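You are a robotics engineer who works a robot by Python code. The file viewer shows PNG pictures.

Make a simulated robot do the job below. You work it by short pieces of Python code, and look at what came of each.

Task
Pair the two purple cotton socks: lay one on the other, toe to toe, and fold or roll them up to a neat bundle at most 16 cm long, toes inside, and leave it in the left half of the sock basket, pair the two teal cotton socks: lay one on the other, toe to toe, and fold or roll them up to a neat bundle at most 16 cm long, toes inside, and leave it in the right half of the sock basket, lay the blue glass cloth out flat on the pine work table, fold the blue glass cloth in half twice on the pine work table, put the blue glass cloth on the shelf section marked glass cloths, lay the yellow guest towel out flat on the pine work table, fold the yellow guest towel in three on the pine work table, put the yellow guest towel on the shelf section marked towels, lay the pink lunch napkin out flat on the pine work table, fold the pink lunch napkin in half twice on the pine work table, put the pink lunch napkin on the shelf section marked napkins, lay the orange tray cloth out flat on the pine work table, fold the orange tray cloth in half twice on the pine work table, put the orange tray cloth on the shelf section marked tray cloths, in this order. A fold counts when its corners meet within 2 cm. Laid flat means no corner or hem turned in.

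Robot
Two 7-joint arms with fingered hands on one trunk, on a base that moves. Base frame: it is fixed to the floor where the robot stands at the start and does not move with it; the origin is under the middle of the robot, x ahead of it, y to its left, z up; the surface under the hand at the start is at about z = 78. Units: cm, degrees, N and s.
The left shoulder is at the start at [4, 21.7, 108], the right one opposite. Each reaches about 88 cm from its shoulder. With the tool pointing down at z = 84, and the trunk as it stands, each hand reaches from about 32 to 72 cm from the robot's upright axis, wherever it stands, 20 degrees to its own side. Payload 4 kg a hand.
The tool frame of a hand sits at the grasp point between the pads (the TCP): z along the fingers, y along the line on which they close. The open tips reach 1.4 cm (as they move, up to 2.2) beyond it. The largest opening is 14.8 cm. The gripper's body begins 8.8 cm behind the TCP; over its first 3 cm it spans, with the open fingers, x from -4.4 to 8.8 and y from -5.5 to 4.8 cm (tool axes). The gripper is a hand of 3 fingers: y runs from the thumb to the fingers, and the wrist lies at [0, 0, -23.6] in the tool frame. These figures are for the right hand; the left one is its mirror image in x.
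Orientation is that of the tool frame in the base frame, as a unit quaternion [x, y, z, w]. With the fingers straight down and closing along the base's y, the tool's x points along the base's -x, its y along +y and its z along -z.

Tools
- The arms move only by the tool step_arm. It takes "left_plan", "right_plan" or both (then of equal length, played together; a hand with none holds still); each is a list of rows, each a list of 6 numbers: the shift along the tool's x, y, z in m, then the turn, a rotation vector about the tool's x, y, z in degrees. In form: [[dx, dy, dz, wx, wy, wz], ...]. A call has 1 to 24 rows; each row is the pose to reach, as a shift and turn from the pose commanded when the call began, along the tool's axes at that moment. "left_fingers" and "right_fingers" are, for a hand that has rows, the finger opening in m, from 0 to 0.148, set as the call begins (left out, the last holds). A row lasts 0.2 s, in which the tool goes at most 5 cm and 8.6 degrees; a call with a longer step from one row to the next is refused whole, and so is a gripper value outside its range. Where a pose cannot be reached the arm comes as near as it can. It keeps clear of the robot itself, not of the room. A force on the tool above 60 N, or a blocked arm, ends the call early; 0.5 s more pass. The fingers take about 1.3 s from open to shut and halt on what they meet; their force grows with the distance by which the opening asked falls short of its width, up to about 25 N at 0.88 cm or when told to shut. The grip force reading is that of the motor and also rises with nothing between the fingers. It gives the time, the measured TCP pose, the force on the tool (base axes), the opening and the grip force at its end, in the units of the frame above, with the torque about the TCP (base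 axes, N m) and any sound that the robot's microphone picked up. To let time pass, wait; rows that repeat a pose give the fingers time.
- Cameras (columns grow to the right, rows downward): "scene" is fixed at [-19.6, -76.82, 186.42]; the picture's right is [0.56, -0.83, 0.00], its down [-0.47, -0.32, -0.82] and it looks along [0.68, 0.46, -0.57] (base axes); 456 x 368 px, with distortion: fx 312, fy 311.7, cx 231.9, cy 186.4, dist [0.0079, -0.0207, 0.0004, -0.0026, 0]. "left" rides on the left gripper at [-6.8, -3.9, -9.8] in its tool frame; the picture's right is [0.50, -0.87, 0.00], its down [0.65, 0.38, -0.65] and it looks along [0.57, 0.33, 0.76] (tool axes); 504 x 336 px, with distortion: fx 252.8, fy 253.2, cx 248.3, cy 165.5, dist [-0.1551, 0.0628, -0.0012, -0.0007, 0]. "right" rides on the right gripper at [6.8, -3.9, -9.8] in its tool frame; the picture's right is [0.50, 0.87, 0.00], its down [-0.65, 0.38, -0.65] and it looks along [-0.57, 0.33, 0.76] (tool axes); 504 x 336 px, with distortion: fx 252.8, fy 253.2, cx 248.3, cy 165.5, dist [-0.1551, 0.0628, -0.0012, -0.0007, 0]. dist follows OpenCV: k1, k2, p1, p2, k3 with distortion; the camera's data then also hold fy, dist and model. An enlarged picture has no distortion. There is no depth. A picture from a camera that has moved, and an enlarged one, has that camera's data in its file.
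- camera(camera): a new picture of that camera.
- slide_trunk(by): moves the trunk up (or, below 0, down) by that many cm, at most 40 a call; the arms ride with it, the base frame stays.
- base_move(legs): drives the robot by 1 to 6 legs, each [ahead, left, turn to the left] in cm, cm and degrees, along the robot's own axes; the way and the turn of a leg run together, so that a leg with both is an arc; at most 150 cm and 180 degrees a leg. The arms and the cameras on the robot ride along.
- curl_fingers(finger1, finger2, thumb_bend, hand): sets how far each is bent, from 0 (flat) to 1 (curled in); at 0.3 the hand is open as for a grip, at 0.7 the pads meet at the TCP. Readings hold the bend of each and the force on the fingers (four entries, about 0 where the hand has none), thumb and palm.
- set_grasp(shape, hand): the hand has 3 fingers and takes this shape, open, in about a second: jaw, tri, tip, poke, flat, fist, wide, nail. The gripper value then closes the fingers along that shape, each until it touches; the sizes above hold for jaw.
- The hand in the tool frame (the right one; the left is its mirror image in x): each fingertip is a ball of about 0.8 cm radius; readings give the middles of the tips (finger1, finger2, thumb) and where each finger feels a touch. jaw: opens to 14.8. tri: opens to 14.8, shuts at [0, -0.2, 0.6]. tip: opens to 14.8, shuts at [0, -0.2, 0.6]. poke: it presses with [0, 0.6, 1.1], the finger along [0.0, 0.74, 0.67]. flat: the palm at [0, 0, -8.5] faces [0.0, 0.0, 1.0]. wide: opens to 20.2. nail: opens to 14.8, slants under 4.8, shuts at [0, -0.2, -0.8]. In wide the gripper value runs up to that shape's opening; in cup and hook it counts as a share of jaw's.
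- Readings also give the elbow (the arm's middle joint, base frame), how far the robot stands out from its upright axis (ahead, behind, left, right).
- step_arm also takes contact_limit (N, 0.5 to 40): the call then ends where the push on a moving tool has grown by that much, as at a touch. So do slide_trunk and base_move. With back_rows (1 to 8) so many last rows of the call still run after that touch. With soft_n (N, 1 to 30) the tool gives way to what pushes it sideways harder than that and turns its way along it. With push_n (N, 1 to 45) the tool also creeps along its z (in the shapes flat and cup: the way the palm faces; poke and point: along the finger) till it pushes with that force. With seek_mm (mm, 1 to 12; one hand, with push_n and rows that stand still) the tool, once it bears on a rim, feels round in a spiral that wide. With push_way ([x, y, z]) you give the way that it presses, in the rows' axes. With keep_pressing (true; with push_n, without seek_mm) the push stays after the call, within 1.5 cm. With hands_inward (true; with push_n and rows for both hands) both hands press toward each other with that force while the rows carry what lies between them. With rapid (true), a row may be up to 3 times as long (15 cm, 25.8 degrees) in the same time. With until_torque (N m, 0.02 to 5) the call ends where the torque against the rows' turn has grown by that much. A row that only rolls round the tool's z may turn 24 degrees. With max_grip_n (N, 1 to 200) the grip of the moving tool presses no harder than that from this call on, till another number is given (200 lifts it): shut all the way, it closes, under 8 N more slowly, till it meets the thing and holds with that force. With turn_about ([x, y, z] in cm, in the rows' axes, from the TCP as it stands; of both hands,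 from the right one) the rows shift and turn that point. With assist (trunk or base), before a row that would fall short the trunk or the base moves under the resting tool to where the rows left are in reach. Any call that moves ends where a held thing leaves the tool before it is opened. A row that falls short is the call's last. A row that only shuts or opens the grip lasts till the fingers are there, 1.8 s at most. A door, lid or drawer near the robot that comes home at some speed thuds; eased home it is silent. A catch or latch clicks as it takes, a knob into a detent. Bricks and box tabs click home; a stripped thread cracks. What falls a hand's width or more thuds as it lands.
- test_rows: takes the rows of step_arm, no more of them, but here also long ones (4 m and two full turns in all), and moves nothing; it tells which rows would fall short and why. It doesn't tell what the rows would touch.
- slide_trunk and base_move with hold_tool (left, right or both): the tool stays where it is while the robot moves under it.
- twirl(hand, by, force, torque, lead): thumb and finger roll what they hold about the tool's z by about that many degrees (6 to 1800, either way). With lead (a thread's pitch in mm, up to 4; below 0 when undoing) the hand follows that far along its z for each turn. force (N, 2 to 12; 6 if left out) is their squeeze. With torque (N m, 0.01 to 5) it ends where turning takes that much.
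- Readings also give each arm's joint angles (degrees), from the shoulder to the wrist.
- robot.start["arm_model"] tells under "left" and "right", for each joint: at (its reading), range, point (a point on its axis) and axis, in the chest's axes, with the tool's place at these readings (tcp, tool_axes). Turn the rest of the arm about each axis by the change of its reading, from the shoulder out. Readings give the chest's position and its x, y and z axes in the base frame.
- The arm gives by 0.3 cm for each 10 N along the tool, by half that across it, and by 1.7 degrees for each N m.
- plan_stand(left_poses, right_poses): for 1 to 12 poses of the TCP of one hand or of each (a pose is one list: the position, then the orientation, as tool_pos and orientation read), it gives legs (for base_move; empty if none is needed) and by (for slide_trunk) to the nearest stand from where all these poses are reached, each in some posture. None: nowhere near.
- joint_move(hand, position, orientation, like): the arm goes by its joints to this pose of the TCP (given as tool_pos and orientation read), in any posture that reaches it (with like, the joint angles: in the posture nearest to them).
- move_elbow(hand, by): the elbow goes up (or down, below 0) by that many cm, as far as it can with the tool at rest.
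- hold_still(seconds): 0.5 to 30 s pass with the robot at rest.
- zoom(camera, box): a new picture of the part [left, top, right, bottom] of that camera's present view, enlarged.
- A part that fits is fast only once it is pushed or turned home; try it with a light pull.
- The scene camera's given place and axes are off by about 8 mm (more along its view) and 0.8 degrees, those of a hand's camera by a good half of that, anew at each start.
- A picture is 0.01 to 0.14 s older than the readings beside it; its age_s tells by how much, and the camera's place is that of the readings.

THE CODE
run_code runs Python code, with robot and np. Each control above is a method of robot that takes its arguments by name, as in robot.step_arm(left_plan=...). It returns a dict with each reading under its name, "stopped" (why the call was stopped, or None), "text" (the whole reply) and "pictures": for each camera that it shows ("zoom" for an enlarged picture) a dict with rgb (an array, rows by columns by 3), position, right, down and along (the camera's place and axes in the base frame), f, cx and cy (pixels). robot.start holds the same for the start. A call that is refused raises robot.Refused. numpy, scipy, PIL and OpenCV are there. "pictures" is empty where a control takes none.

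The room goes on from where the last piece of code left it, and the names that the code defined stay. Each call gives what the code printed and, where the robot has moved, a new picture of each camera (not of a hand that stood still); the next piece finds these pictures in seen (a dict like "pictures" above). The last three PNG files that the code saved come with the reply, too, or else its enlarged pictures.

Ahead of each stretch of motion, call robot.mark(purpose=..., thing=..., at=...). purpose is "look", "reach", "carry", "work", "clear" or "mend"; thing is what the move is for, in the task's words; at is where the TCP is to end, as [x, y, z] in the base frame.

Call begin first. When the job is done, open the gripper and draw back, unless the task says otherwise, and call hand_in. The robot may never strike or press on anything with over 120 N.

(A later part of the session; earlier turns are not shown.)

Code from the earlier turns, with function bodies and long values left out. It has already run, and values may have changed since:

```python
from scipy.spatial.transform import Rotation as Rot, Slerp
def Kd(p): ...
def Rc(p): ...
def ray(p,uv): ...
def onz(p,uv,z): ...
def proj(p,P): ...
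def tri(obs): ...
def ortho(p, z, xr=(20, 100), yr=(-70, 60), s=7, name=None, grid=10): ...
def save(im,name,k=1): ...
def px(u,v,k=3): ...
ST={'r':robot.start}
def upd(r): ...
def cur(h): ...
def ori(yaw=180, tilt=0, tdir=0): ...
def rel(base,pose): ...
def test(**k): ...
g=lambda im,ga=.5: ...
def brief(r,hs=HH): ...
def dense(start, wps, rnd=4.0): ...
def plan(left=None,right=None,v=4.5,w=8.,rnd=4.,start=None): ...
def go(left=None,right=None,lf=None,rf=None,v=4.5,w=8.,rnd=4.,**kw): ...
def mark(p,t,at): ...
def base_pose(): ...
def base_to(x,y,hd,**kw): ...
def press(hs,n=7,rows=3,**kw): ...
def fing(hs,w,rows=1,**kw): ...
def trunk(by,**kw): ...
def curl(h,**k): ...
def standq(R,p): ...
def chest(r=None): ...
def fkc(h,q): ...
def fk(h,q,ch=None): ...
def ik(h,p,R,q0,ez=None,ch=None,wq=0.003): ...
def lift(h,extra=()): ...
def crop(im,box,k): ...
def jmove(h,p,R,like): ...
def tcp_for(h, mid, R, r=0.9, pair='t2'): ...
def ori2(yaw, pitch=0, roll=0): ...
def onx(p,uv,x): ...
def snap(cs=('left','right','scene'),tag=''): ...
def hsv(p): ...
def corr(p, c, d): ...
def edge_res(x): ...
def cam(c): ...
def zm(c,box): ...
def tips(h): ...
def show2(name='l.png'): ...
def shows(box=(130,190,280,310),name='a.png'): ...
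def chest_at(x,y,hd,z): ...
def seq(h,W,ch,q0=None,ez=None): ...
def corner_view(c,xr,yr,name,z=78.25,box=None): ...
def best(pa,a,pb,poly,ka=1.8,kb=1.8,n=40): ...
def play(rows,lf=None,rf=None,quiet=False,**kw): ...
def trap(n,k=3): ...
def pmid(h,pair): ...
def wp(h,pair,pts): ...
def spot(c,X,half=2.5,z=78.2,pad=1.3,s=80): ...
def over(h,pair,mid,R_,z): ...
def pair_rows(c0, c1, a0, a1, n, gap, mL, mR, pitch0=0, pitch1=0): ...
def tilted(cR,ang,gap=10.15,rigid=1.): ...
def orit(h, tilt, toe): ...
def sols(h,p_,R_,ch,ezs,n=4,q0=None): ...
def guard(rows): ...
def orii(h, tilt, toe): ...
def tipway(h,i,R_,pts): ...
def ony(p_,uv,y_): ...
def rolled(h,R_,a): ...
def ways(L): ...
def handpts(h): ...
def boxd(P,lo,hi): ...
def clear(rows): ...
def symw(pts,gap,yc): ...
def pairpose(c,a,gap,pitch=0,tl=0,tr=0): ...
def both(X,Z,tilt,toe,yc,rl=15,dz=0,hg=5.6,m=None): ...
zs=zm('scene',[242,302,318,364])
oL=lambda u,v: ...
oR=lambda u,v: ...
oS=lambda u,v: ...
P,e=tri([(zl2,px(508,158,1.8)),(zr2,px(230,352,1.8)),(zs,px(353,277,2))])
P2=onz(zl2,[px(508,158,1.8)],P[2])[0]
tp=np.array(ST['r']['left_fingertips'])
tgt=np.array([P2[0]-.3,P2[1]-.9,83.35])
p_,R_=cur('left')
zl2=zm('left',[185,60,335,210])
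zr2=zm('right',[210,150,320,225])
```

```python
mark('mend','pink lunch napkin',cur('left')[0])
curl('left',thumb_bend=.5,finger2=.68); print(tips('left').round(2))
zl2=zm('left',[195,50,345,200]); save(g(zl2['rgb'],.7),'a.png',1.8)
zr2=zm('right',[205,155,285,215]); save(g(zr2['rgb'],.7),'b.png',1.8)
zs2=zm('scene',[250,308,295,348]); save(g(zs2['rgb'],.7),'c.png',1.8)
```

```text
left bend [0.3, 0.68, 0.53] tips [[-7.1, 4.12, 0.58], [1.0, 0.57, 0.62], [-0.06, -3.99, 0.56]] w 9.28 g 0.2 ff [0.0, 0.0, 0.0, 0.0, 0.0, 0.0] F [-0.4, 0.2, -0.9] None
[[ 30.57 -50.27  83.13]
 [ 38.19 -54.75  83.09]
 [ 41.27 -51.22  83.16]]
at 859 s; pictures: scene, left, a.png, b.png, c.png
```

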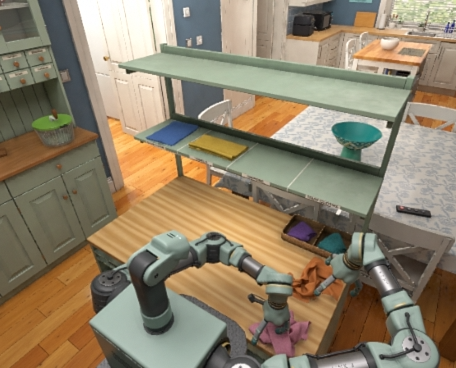

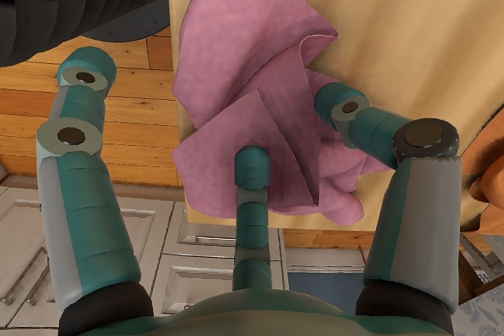

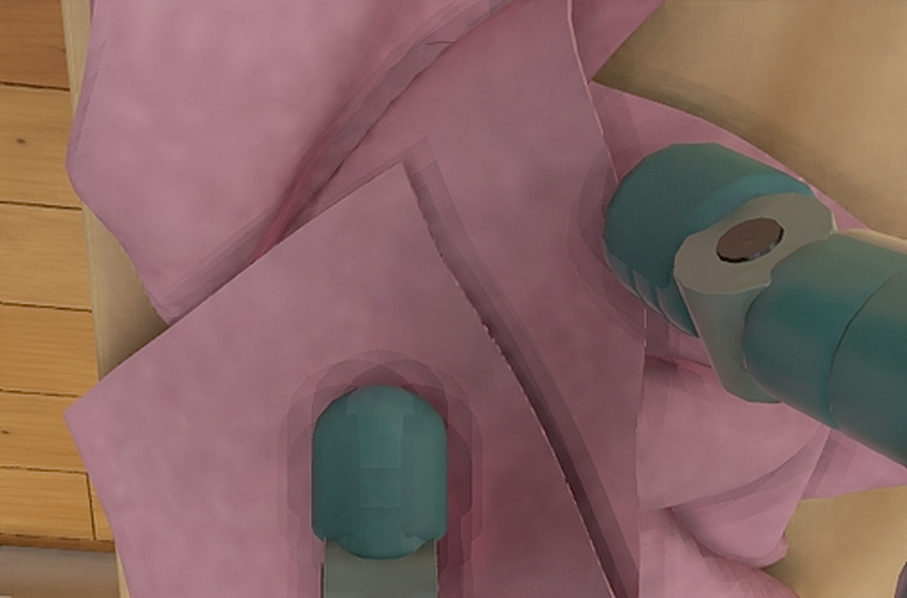

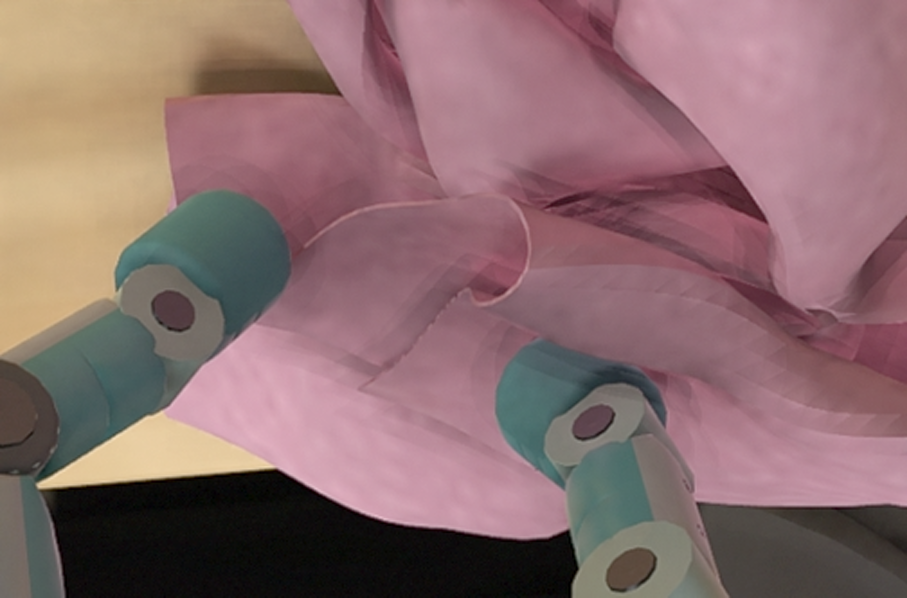

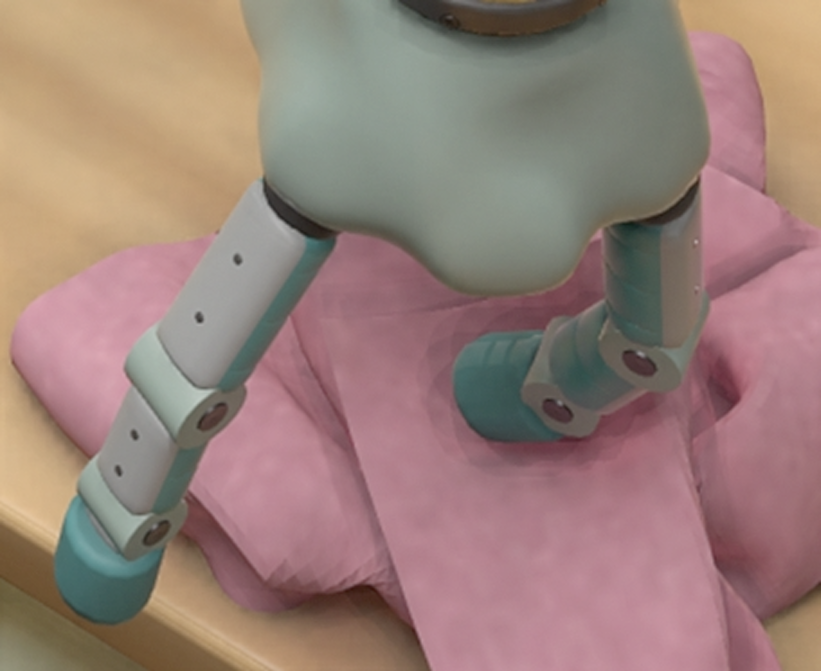

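```python
P,e=tri([(zl2,px(403,163,1.8)),(zr2,px(363,388,1.8)),(zs2,px(323,318,1.8))]); print(P.round(2),np.round(e,2))
P2=onz(zl2,[px(403,163,1.8)],P[2])[0]; print(P2.round(2), onz(zl2,[px(168,325,1.8),px(520,380,1.8)],P[2]).round(2))
p_,R_=cur('left'); r=play({'left':[(p_+[0,0,1],R_),(p_+[0,0,1.8],R_)]})
curl('left',thumb_bend=.6,finger2=.6)
tp=np.array(ST['r']['left_fingertips']); RP=ori(226)
tgt=np.array([P2[0]-.25,P2[1]-1.0,82.3])
r=go(left=[(tgt+[0,0,2.2]-RP.apply(tp[2]),RP),(tgt-RP.apply(tp[2]),RP)],v=1.5,rnd=.5); print(tips('left').round(2))
zl2=zm('left',[185,60,335,210]); save(g(zl2['rgb'],.7),'a.png',1.8)
zr2=zm('right',[205,155,285,215]); save(g(zr2['rgb'],.7),'b.png',1.8)
```

```text
[ 38.34 -51.13  81.85] [0.34 0.22 0.17]
[ 38.67 -51.02  81.85] [[ 35.54 -53.83  81.85]
 [ 40.9  -54.31  81.85]]
L p [38.26, -53.57, 85.47] F [0.3, -0.9, -0.2] w 9.63 g 0.1 q [80, -10, -86, 95, -140, 120, 99] el [42, -26, 106]
left bend [0.3, 0.61, 0.6] tips [[-7.1, 4.12, 0.58], [2.1, 1.17, 0.52], [0.04, -2.75, 0.62]] w 8.3 g 0.1 ff [0.1, 0.0, 0.0, 0.0, 0.1, 0.1] F [0.1, -0.3, -0.3] None
L p [36.38, -54.09, 82.88] F [0.5, 0.2, 0.1] w 8.3 g 0.0 q [77, -11, -88, 97, -142, 118, 113] el [41, -26, 104]
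[[ 28.4  -52.17  82.33]
 [ 37.11 -56.58  82.31]
 [ 38.31 -52.13  82.25]]
at 863 s; pictures: scene, left, a.png, b.png
```

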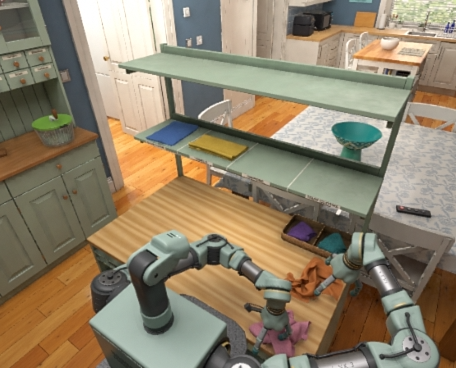

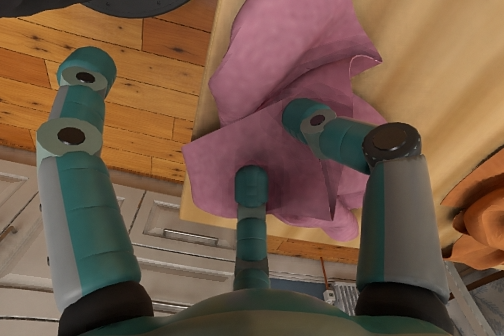

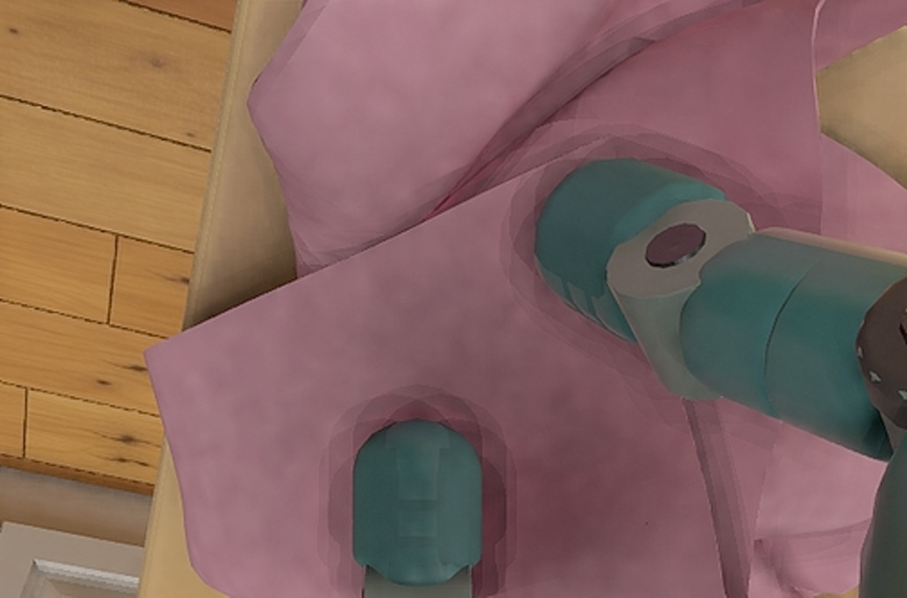

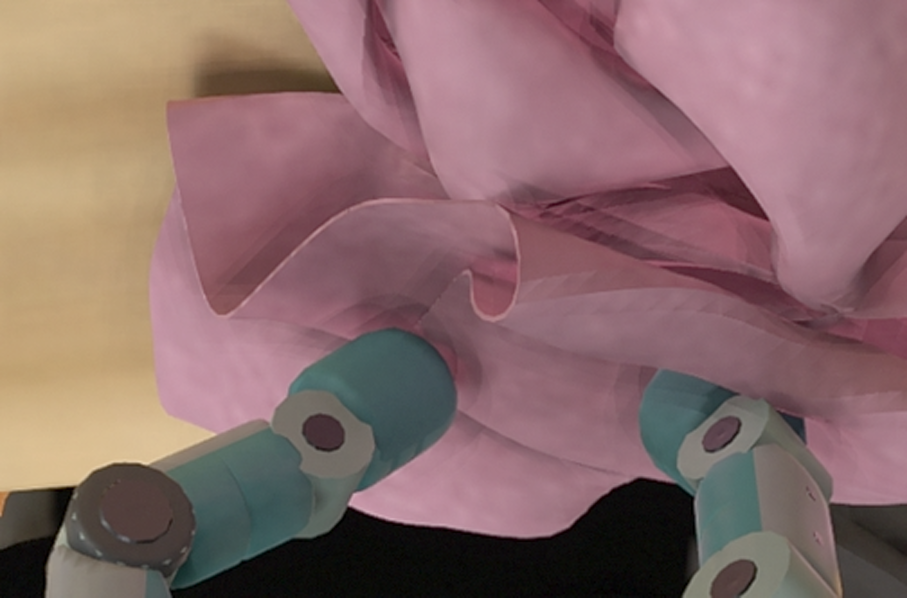

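```python
p_,R_=cur('left'); r=play({'left':[(p_+[0,0,-.5],R_),(p_+[0,0,-1.1],R_)]})
curl('left',finger2=.745,thumb_bend=.745)
zl2=zm('left',[185,60,335,210]); save(g(zl2['rgb'],.7),'a.png',1.8)
r=play(lift('left',[(0,0,3.5),(0,0,5)]))
zl3=zm('left',[150,40,350,240]); save(g(zl3['rgb'],.7),'b.png',1.8)
zr2=zm('right',[190,140,330,240]); save(g(zr2['rgb'],.7),'c.png',1.8)
```

```text
L p [36.45, -54.18, 81.97] F [0.0, 0.2, 0.2] w 8.34 g 0.0 q [76, -11, -89, 96, -142, 117, 113] el [41, -26, 104]
left bend [0.3, 0.7, 0.72] tips [[-7.1, 4.12, 0.58], [0.75, 0.54, 0.49], [0.0, -0.43, 0.31]] w 6.92 g 0.0 ff [0.1, 0.1, 0.0, 0.0, 0.1, 0.0] F [-0.3, 0.2, -0.6] None
L p [36.55, -54.07, 86.78] F [0.2, 0.2, 0.5] w 6.92 g 0.0 q [82, -11, -85, 97, -138, 120, 112] el [41, -27, 107]
at 867 s; pictures: scene, left, a.png, b.png, c.png
```

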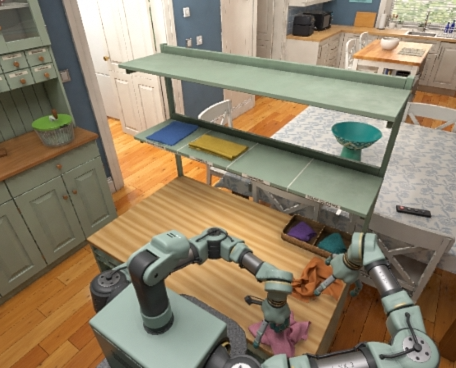

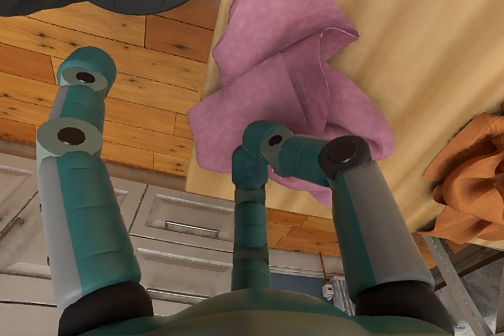

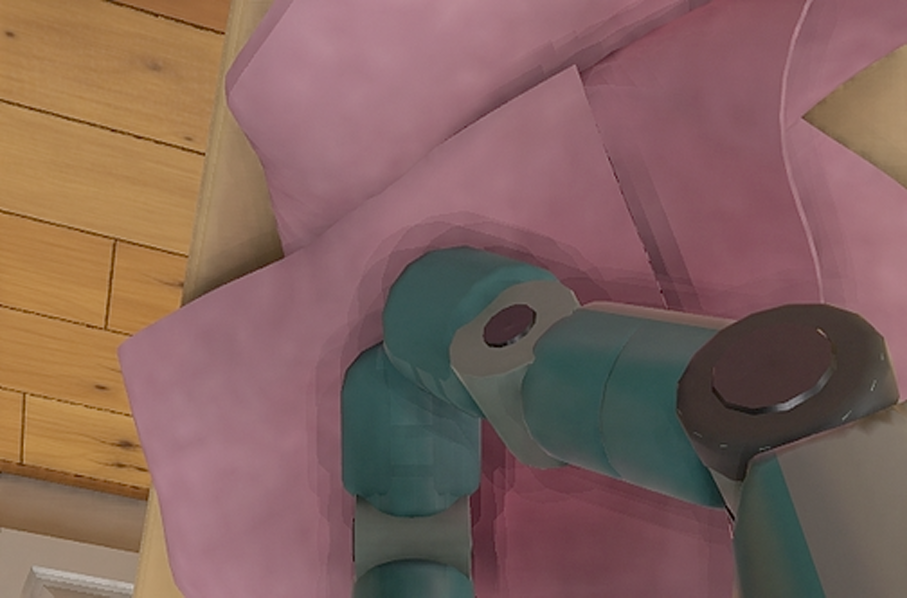

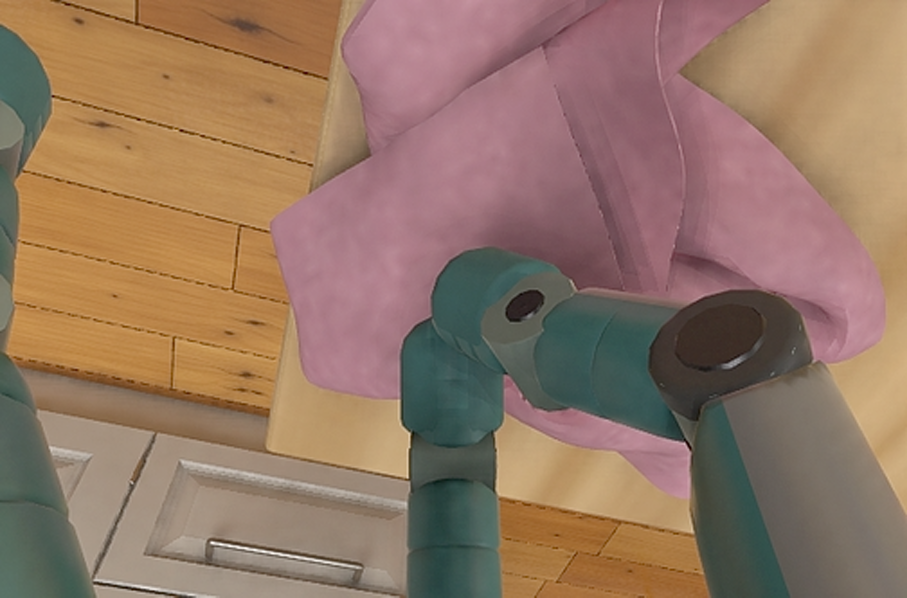

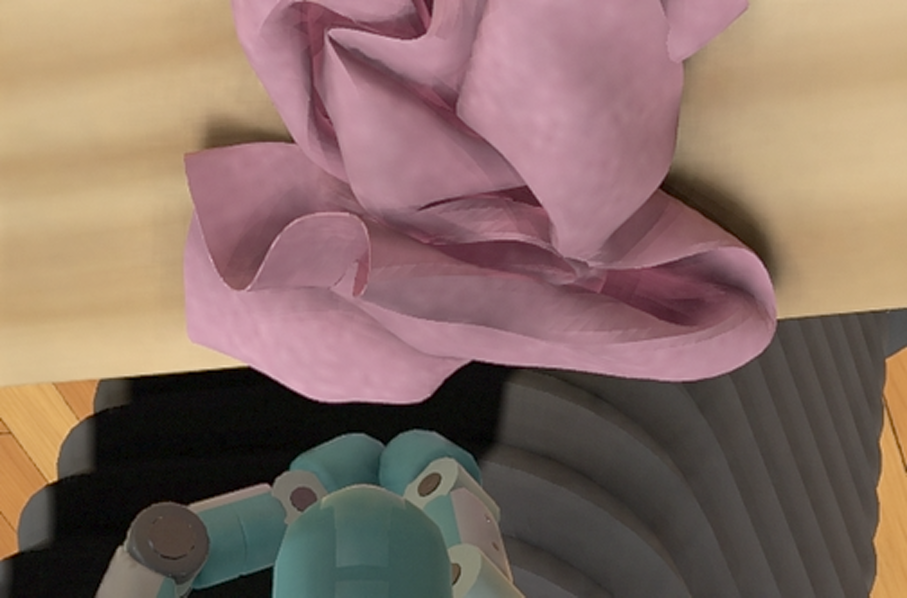

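```python
zs2=zm('scene',[250,308,295,348]); save(g(zs2['rgb'],.7),'c.png',1.8)
for z_ in (81.5,82,82.5): print(onz(zl3,[px(543,46,1.8),px(370,158,1.8),px(600,210,1.8)],z_).round(2).tolist())
```

```text
[[37.57, -50.26, 81.5], [34.63, -53.66, 81.5], [40.25, -53.39, 81.5]]
[[37.47, -50.14, 82.0], [34.63, -53.43, 82.0], [40.06, -53.17, 82.0]]
[[37.37, -50.01, 82.5], [34.62, -53.19, 82.5], [39.88, -52.94, 82.5]]
at 867 s; pictures: c.png
```

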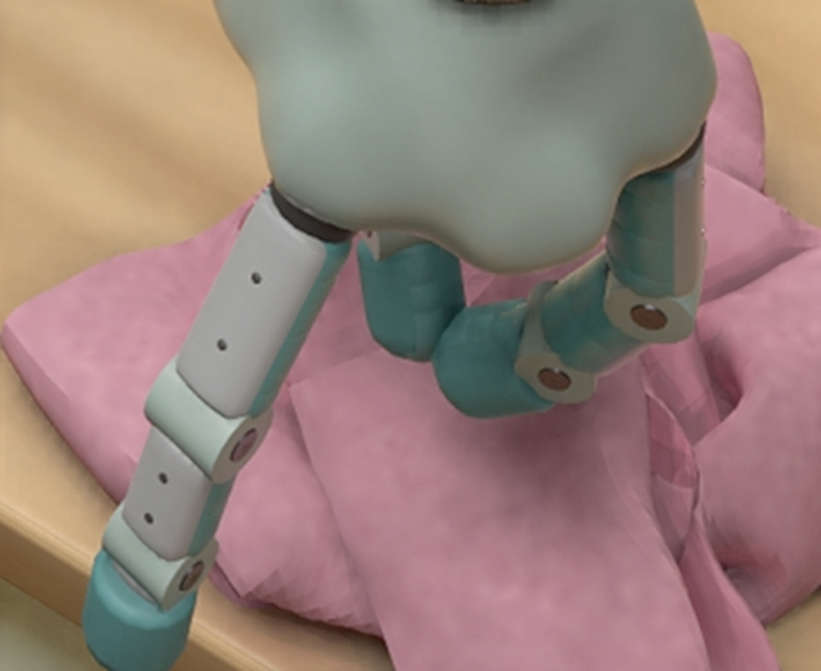

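```python
P,e=tri([(zl3,px(543,46,1.8)),(zs2,px(290,383,1.8))]); print(P.round(2),np.round(e,2))
curl('left',thumb_bend=.47,finger2=.69,finger1=.38)
tp=np.array(ST['r']['left_fingertips']); RP=ori(252,8,252)
tgt=np.array([37.6,-53.0,80.7])
W_=[(tgt+[0,0,2.5]-RP.apply(tp[1]),RP),(tgt-RP.apply(tp[1]),RP)]
rows=plan(left=W_,v=1.6,rnd=.6); t_=test(**rows)
if 'every row' in t_['text']:
    r=play(rows); print(tips('left').round(2))
zl2=zm('left',[185,50,365,210]); save(g(zl2['rgb'],.7),'a.png',1.8)
zr2=zm('right',[195,150,285,215]); save(g(zr2['rgb'],.7),'b.png',1.8)
zs2=zm('scene',[250,308,295,348]); save(g(zs2['rgb'],.7),'c.png',1.8)
```

```text
[ 37.9  -50.73  79.41] [0.09 0.09]
left bend [0.35, 0.69, 0.52] tips [[-6.28, 3.56, 0.6], [0.9, 0.51, 0.56], [-0.06, -4.18, 0.64]] w 8.57 g 0.1 ff [0.0, 0.1, 0.0, 0.0, 0.0, 0.1] F [-0.3, -0.1, -0.8] None
every row is in reach
left fingertips at the last pose, as now bent (base frame): [[29.7, -53.7, 81.1], [37.5, -53.0, 80.7], [38.2, -48.2, 79.9]]
L p [36.94, -52.26, 81.4] F [-0.6, -0.5, 1.2] w 8.74 g 0.1 q [70, -3, -83, 103, -145, 114, 137] el [41, -21, 100]
[[ 30.39 -53.72  81.23]
 [ 37.62 -53.1   80.92]
 [ 38.51 -47.67  80.09]]
at 870 s; pictures: scene, left, a.png, b.png, c.png
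```

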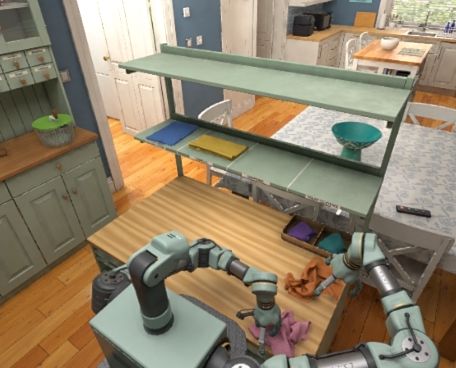

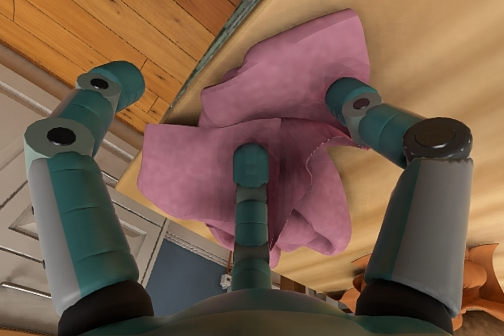

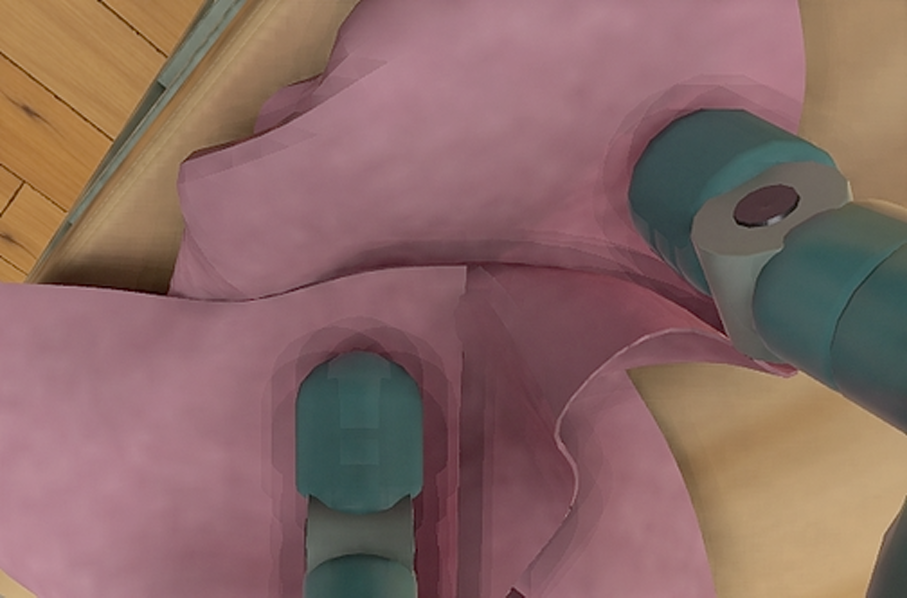

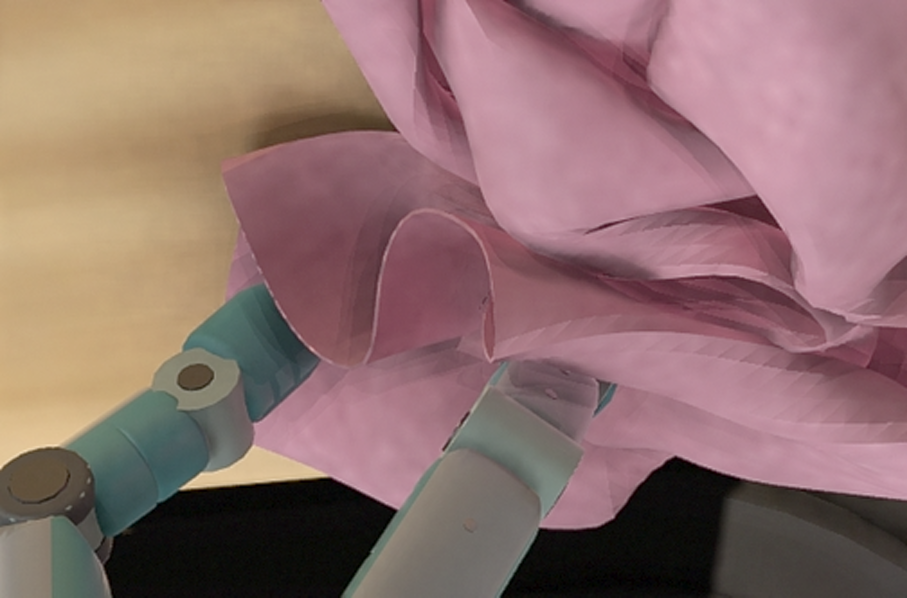

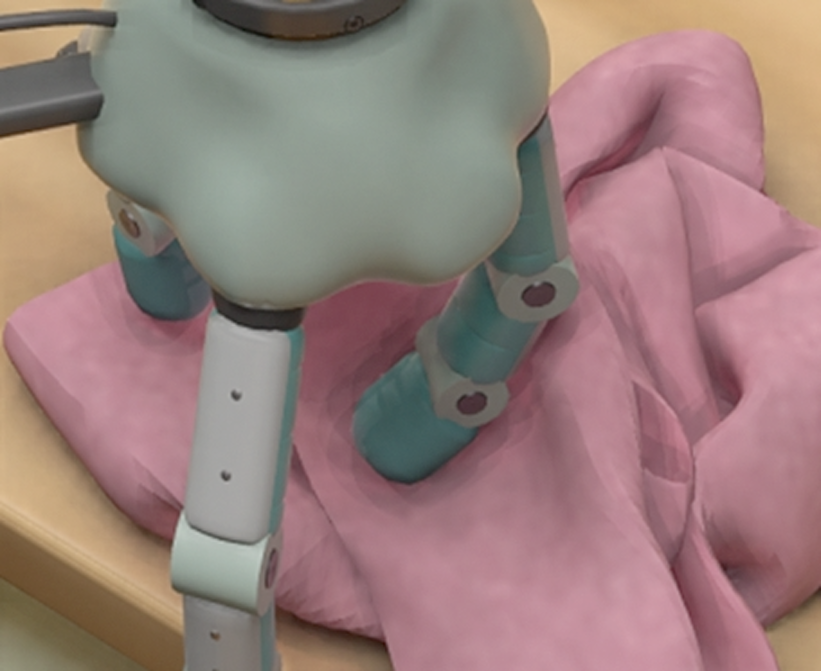

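```python
print(tri([(zl2,px(466,266,1.8)),(zr2,px(458,350,1.8))]))
print('edge crest',tri([(zl2,px(560,430,1.8)),(zr2,px(420,210,1.8))]), tri([(zl2,px(660,330,1.8)),(zr2,px(345,365,1.8))]))
for z_ in (79.5,80,80.5,81,81.5): print(onz(zl2,[px(466,266,1.8)],z_).round(2), proj(zr2,onz(zl2,[px(466,266,1.8)],z_)).round(0)*1.8)
zr3=zm('right',[255,85,335,165]); save(g(zr3['rgb'],.7),'a.png',1.8)
zs3=zm('scene',[288,312,322,348]); save(g(zs3['rgb'],.7),'b.png',1.8)
```

```text
(array([ 37.45, -50.62,  79.58]), [0.21501440352988327, 0.2150144035298861])
edge crest (array([ 40.84, -51.57,  79.88]), [0.16435689007067641, 0.16435689007068016]) (array([ 38.87, -49.  ,  81.17]), [0.6509589197208793, 0.6509589197208719])
[[ 37.64 -50.5   79.5 ]] [[439.2 334.8]]
[[ 37.4  -50.25  80.  ]] [[423.  363.6]]
[[ 37.15 -50.    80.5 ]] [[408.6 394.2]]
[[ 36.91 -49.75  81.  ]] [[394.2 423. ]]
[[ 36.67 -49.5   81.5 ]] [[378.  453.6]]
at 870 s; pictures: a.png, b.png
```

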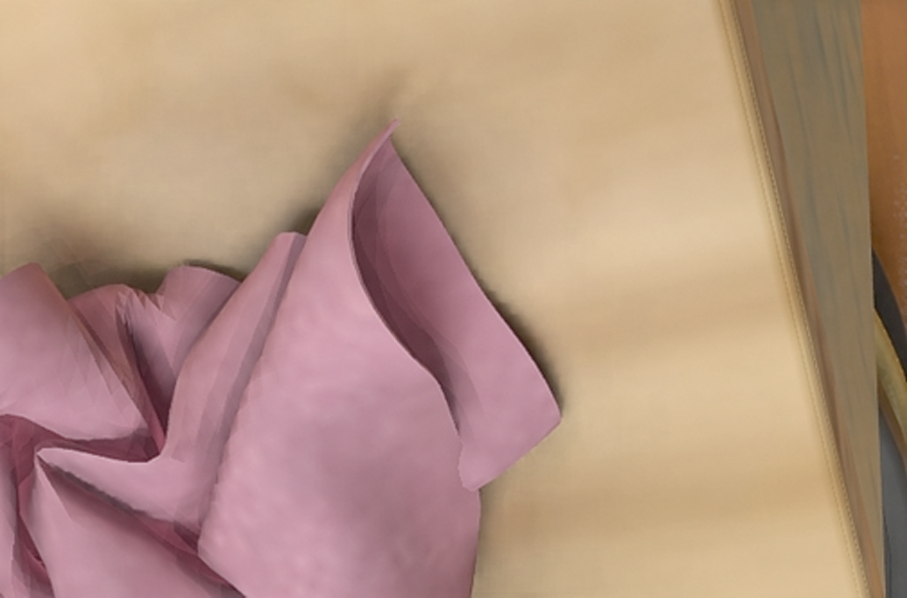

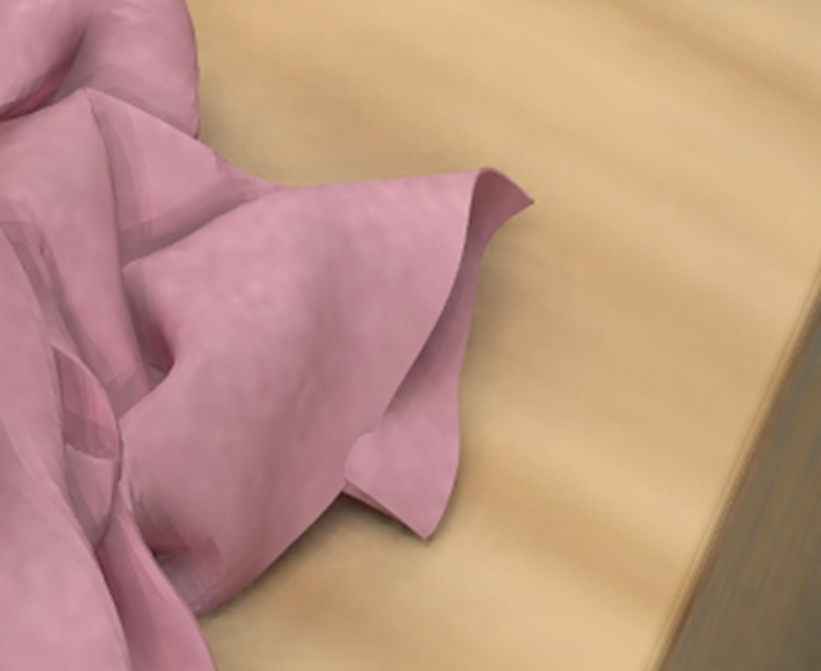

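```python
print('other fold',onz(zr3,[px(290,235,1.8),px(320,212,1.8),px(397,120,1.8),px(480,285,1.8)],78.6).round(1))
pl_,Rl_=cur('left')
RQ=ori(274)
Wl=[(pl_+[0,0,3],Rl_),(np.array([40,-45,92.]),ori(215)),(np.array([46,-25,98.]),ori2(160,0,-15))]
Wr=[(cur('right')[0]+[-1,0,-1],cur('right')[1]),(np.array([51,-64,92.]),ori(255)),(np.array([48.5,-62.8,84.]),RQ)]
rows=plan(left=Wl,right=Wr,v=3.8,rnd=2.5); t_=test(**rows)
if 'every row' in t_['text']:
    mark('reach','pink lunch napkin',[48.4,-62.8,79.8]); r=play(rows,rf=4)
curl('right',finger1=.33,finger2=.61,thumb_bend=.61); print(tips('right').round(2))
zr2=zm('right',[150,40,350,220]); save(g(zr2['rgb'],.7),'a.png',1.8)
```

```text
other fold [[ 48.1 -60.5  78.6]
 [ 48.4 -61.2  78.6]
 [ 49.7 -63.   78.6]
 [ 46.3 -63.5  78.6]]
every row is in reach
left fingertips at the last pose, as now bent (base frame): [[44.7, -18.7, 95.6], [45.2, -25.8, 97.5], [50.6, -26.8, 97.7]]
right fingertips at the last pose, as now bent (base frame): [[54.7, -65.8, 83.3], [42.7, -66.6, 83.3], [48.0, -55.7, 83.3]]
L p [45.92, -25.11, 97.99] F [0.4, 0.2, -0.2] w 8.74 g 0.0 q [96, 44, -81, 115, -108, 103, 21] el [35, 6, 116]
R p [48.37, -62.79, 83.94] F [0.4, 0.6, -0.3] w 3.94 g 0.0 q [95, 49, -105, 112, -119, 93, -59] el [33, -86, 113]
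right bend [0.36, 0.61, 0.61] tips [[6.08, 3.53, 0.71], [-2.08, 1.3, 0.55], [0.06, -2.46, 0.56]] w 7.06 g 0.1 ff [0.1, 0.0, 0.0, 0.0, 0.0, 0.0] F [0.0, 1.1, -0.5] None
[[ 54.68 -65.91  83.2 ]
 [ 46.39 -64.22  83.4 ]
 [ 48.28 -60.33  83.39]]
at 876 s; pictures: scene, right, left, a.png
```

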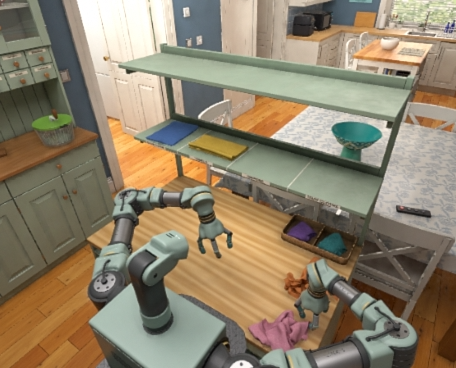

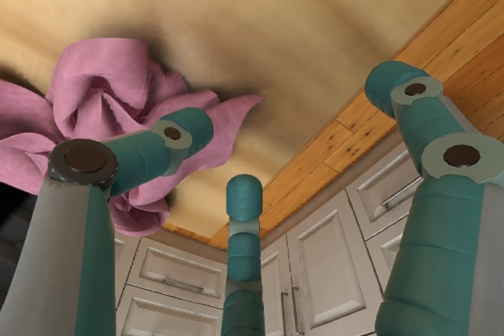

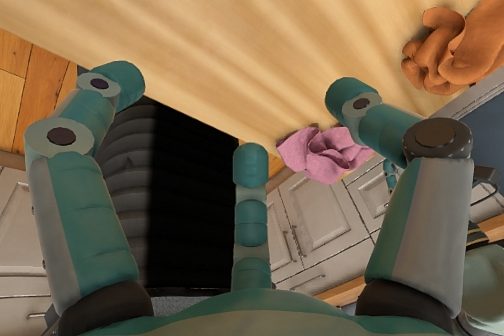

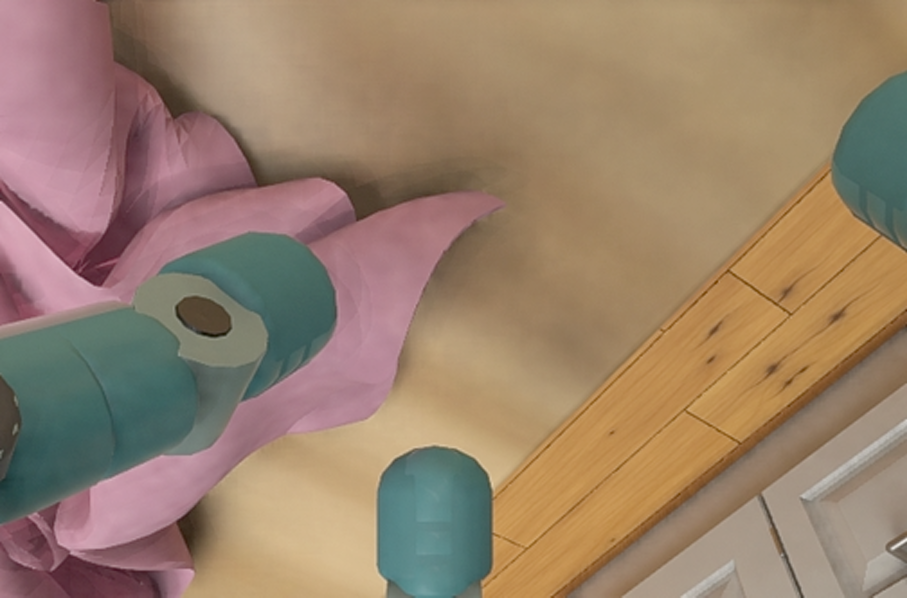

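```python
Q,e=tri([(zr2,px(503,205,1.8)),(zr3,px(397,120,1.8))]); print('Q',Q.round(2),np.round(e,2))
F_,e=tri([(zr2,px(335,184,1.8)),(zr3,px(285,234,1.8))]); print('fold',F_.round(2),np.round(e,2))
print('ridge',[best(zr3,s_,zr2,[(503,205),(470,192),(420,199),(355,221),(310,245)],1.8,1.8) for s_ in ((365,160),(335,195),(312,228))])
print('upper edge',[best(zr3,s_,zr2,[(503,205),(460,235),(425,290),(400,355),(385,400)],1.8,1.8) for s_ in ((365,170),(352,225),(365,280),(400,340))])
pr=cam('right'); ortho(pr,78.6,(40,54),(-69,-55),50,'a.png',grid=1)
```

```text
Q [ 49.86 -63.26  79.37] [0.09 0.09]
fold [ 48.21 -60.51  78.88] [0.06 0.06]
ridge [(array([ 49.33, -62.44,  79.12]), 0.0, array([453., 194.])), (array([ 48.99, -61.85,  79.47]), 0.0, array([417., 200.])), (array([ 48.68, -61.41,  79.89]), 0.0, array([387., 210.]))]
upper edge [(array([ 49.64, -62.79,  80.37]), 0.0, array([480., 221.])), (array([ 49.04, -62.48,  81.02]), 0.0, array([447., 256.])), (array([ 48.19, -62.5 ,  81.37]), 0.01, array([421., 302.])), (array([ 47.05, -62.77,  81.54]), 0.0, array([399., 358.]))]
at 876 s; pictures: a.png
```

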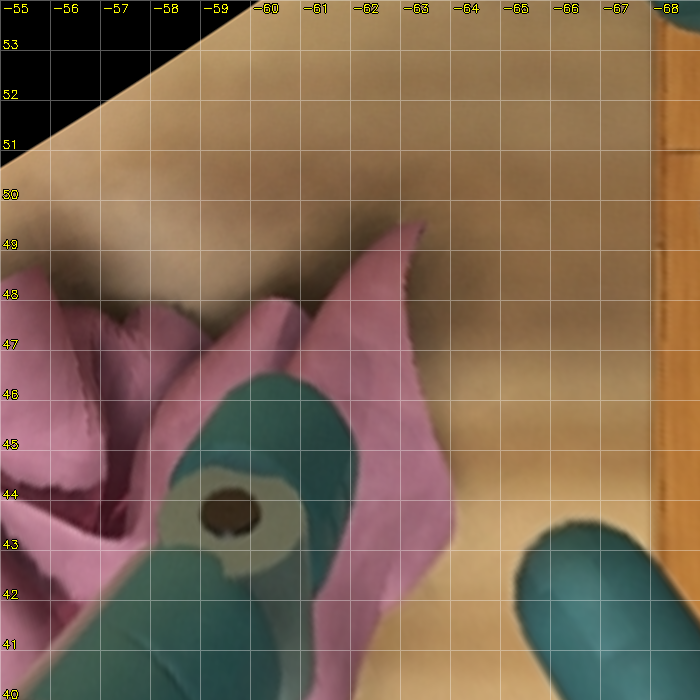

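```python
p_,R_=cur('right'); tg=np.array([48.55,-62.5,80.55])
r=play({'right':[(tg+[0,0,c],R_) for c in (2.4,1.1,.3,0)]}); print(tips('right').round(2))
curl('right',finger2=.745,thumb_bend=.745); print(tips('right').round(2))
zr2=zm('right',[150,60,350,240]); save(g(zr2['rgb'],.7),'a.png',1.8)
```

```text
R p [48.65, -62.4, 80.51] F [-0.1, -0.5, -0.2] w 7.61 g 0.1 q [91, 48, -106, 110, -121, 90, -57] el [33, -85, 112]
[[ 55.46 -65.82  79.93]
 [ 46.66 -63.83  79.97]
 [ 48.55 -59.94  79.96]]
right bend [0.33, 0.69, 0.71] tips [[6.57, 3.86, 0.55], [-0.83, 0.57, 0.46], [0.04, -0.47, 0.41]] w 6.37 g 0.1 ff [0.0, 0.0, 0.0, 0.0, 0.0, 0.1] F [-0.5, 0.0, -0.3] None
[[ 55.46 -65.84  79.93]
 [ 47.86 -63.04  80.05]
 [ 48.66 -61.95  80.1 ]]
at 878 s; pictures: scene, right, a.png
```

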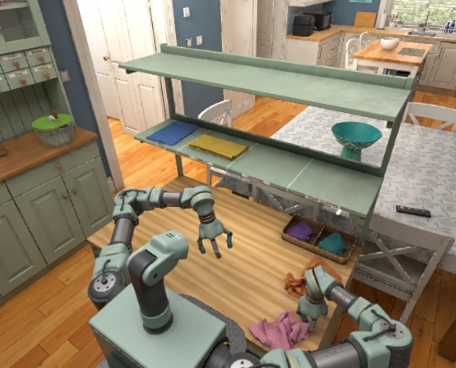

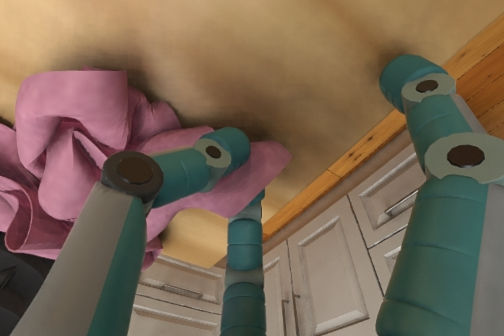

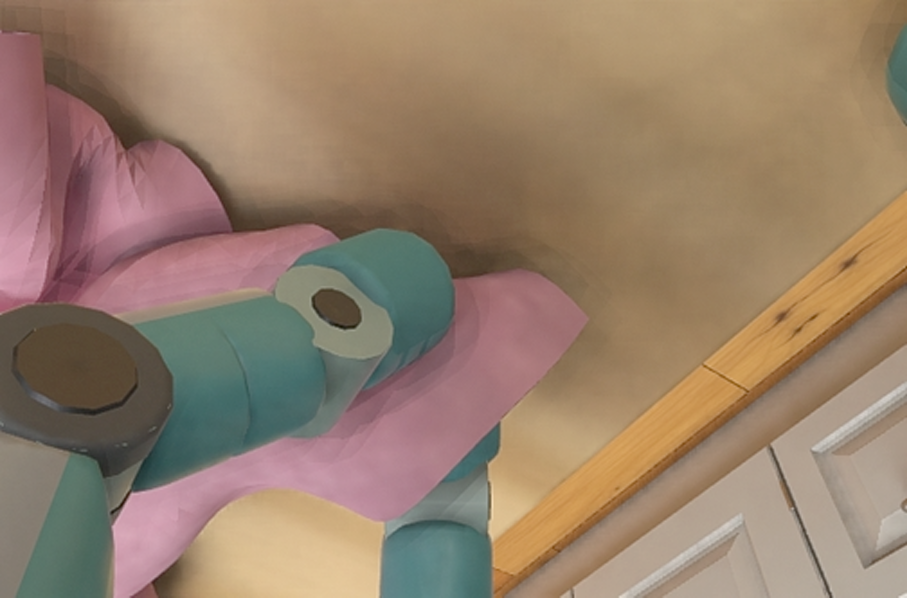

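```python
mark('carry','pink lunch napkin',[46,-41,129])
p_,R_=cur('right')
rows=plan(right=[(p_+[0,0,2.5],R_),(np.array([46,-58,96.]),ori(245)),(np.array([46,-54,109.]),ori(210))],v=3,rnd=3); t_=test(**rows)
r=play(rows)
if not r.get('stopped'):
    trunk(132-ST['r']['chest position'][2])
    r=base_to(2.4,-25,0); brief(r)
    r=upd(robot.hold_still(seconds=1.5))
zs=zm('scene',[165,150,295,330]); save(g(zs['rgb'],.8),'a.png',1.8)
```

```text
every row is in reach
right fingertips at the last pose, as now bent (base frame): [[45.9, -61.6, 108.4], [44.9, -53.5, 108.5], [46.3, -53.8, 108.6]]
R p [45.85, -53.85, 108.95] F [1.1, -0.3, 0.4] w 6.37 g 0.0 q [118, 36, -89, 106, -107, 124, -1] el [35, -79, 127]
chest [2.96, -38.42, 132.11] None
base [2.05, -24.31, 0.3] None
L p [45.41, -10.98, 117.78] F [1.4, -0.1, 1.0] w 8.74 g 0.1 q [96, 44, -80, 116, -109, 104, 21] el [34, 20, 136]
R p [45.17, -39.82, 129.09] F [-0.5, -0.1, 0.4] w 6.38 g 0.0 q [118, 36, -90, 106, -106, 123, -1] el [34, -66, 147]
at 889 s; pictures: scene, right, left, a.png
```

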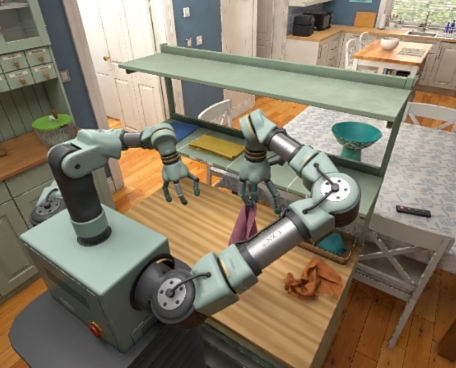

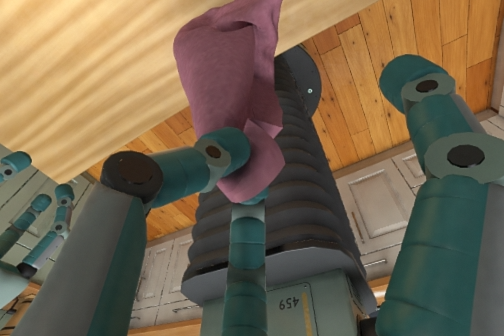

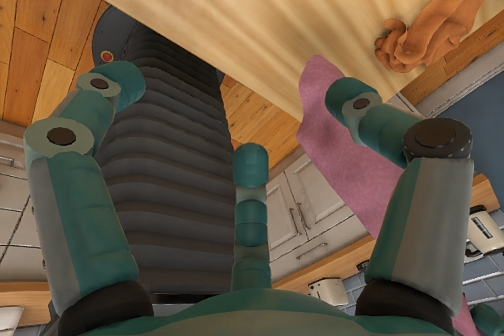

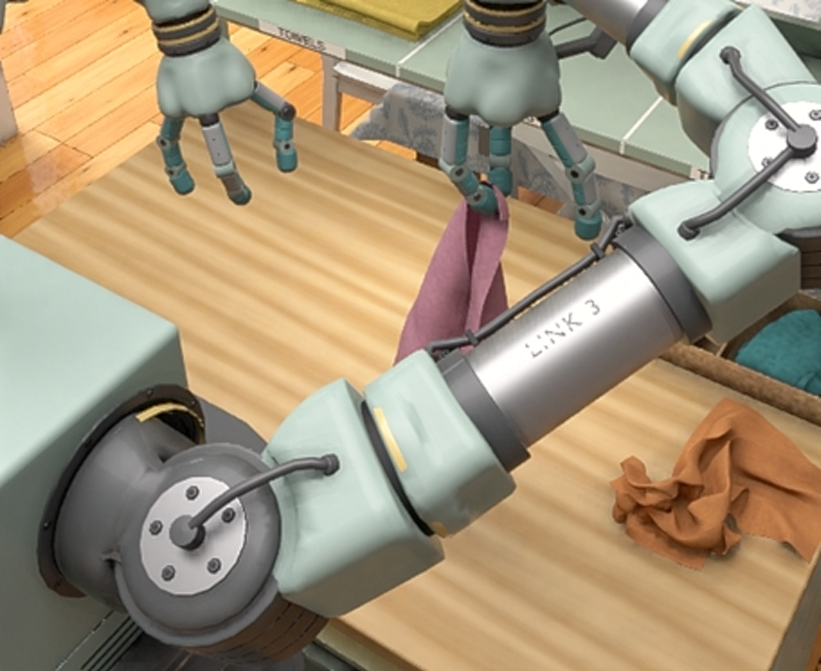

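```python
zr=zm('right',[150,0,320,210]); save(g(zr['rgb'],.6),'a.png',1.8)
zl=zm('left',[270,40,430,250]); save(g(zl['rgb'],.6),'b.png',1.8)
```

```text
at 892 s; pictures: a.png, b.png
```

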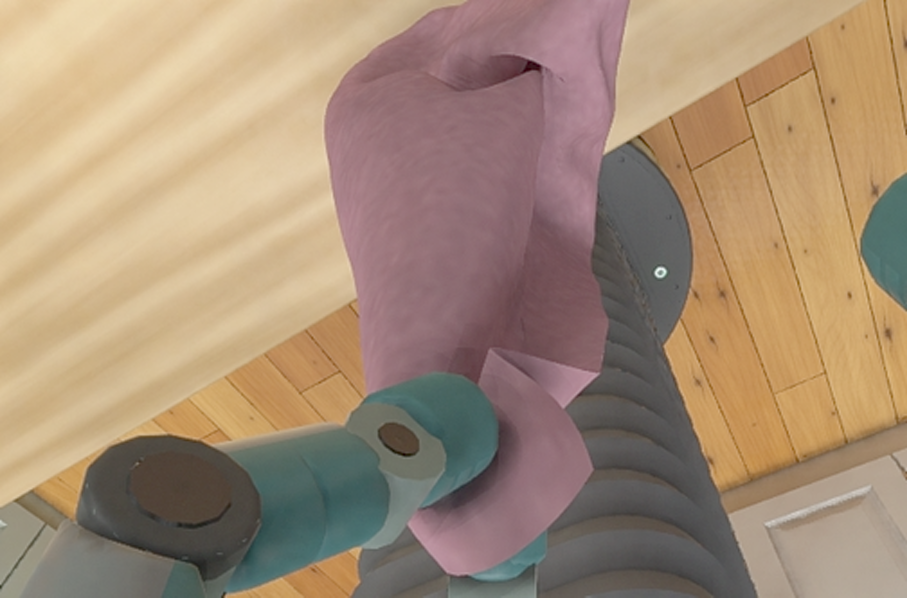

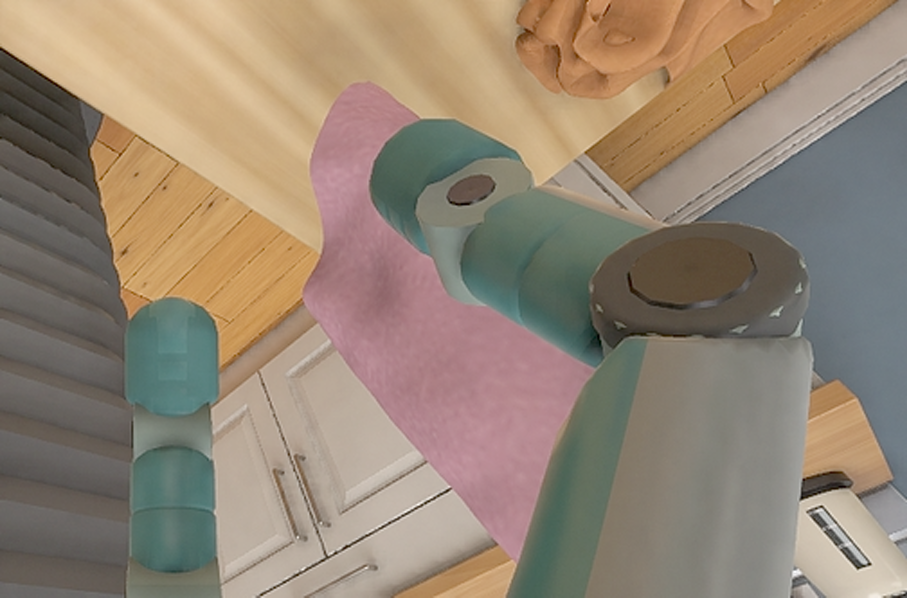

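```python
r=upd(robot.hold_still(seconds=.5)); brief(r)
cR=cur('right')[0]+cur('right')[1].apply(pmid('right','t2'))
Wr=wp('right','t2',[(cR+[0,2,0],ori(140,5,260)),(cR+[0,4,0],ori(70,10,190))])
Wl=[(np.array([42,-16,101.]),Rot.from_euler('z',10,degrees=True)*ori(150,68,270))]
rows=plan(left=Wl,right=Wr,v=3.5,w=7); t_=test(**{h:v[:24] for h,v in rows.items()})
if 'every row' in t_['text']:
    mark('reach','pink lunch napkin',[44,-30,99]); r=play(rows,lf=7)
    r=upd(robot.hold_still(seconds=2.0))
pl=cam('left'); pr=cam('right'); save(g(pl['rgb'],.6),'a.png',1.8); save(g(pr['rgb'],.6),'b.png',1.8)
zs=zm('scene',[195,190,285,310]); save(g(zs['rgb'],.8),'c.png',1.8)
```

```text
L p [45.36, -11.26, 117.93] F [0.0, 0.1, -0.5] w 8.74 g 0.1 q [96, 44, -81, 116, -109, 104, 21] el [34, 20, 135]
R p [45.21, -40.21, 129.07] F [0.0, -0.3, -0.3] w 6.38 g 0.1 q [118, 36, -90, 106, -106, 123, -1] el [34, -65, 147]
every row is in reach
left fingertips at the last pose, as now bent (base frame): [[41.7, -14.1, 94.5], [41.4, -16.9, 101.3], [46.6, -16.7, 103.1]]
right fingertips at the last pose, as now bent (base frame): [[39.9, -30.2, 129.1], [45.5, -35.6, 128.4], [44.6, -36.5, 128.7]]
L p [42.1, -15.91, 100.94] F [0.1, -0.2, 0.3] w 6.97 g 0.0 q [33, 56, -60, 116, -79, 36, -10] el [19, 26, 114]
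R p [44.74, -36.03, 129.01] F [0.0, -0.6, -0.1] w 6.37 g 0.1 q [109, 26, -80, 96, -117, 142, 130] el [38, -60, 144]
at 905 s; pictures: scene, right, left, a.png, b.png, c.png
```

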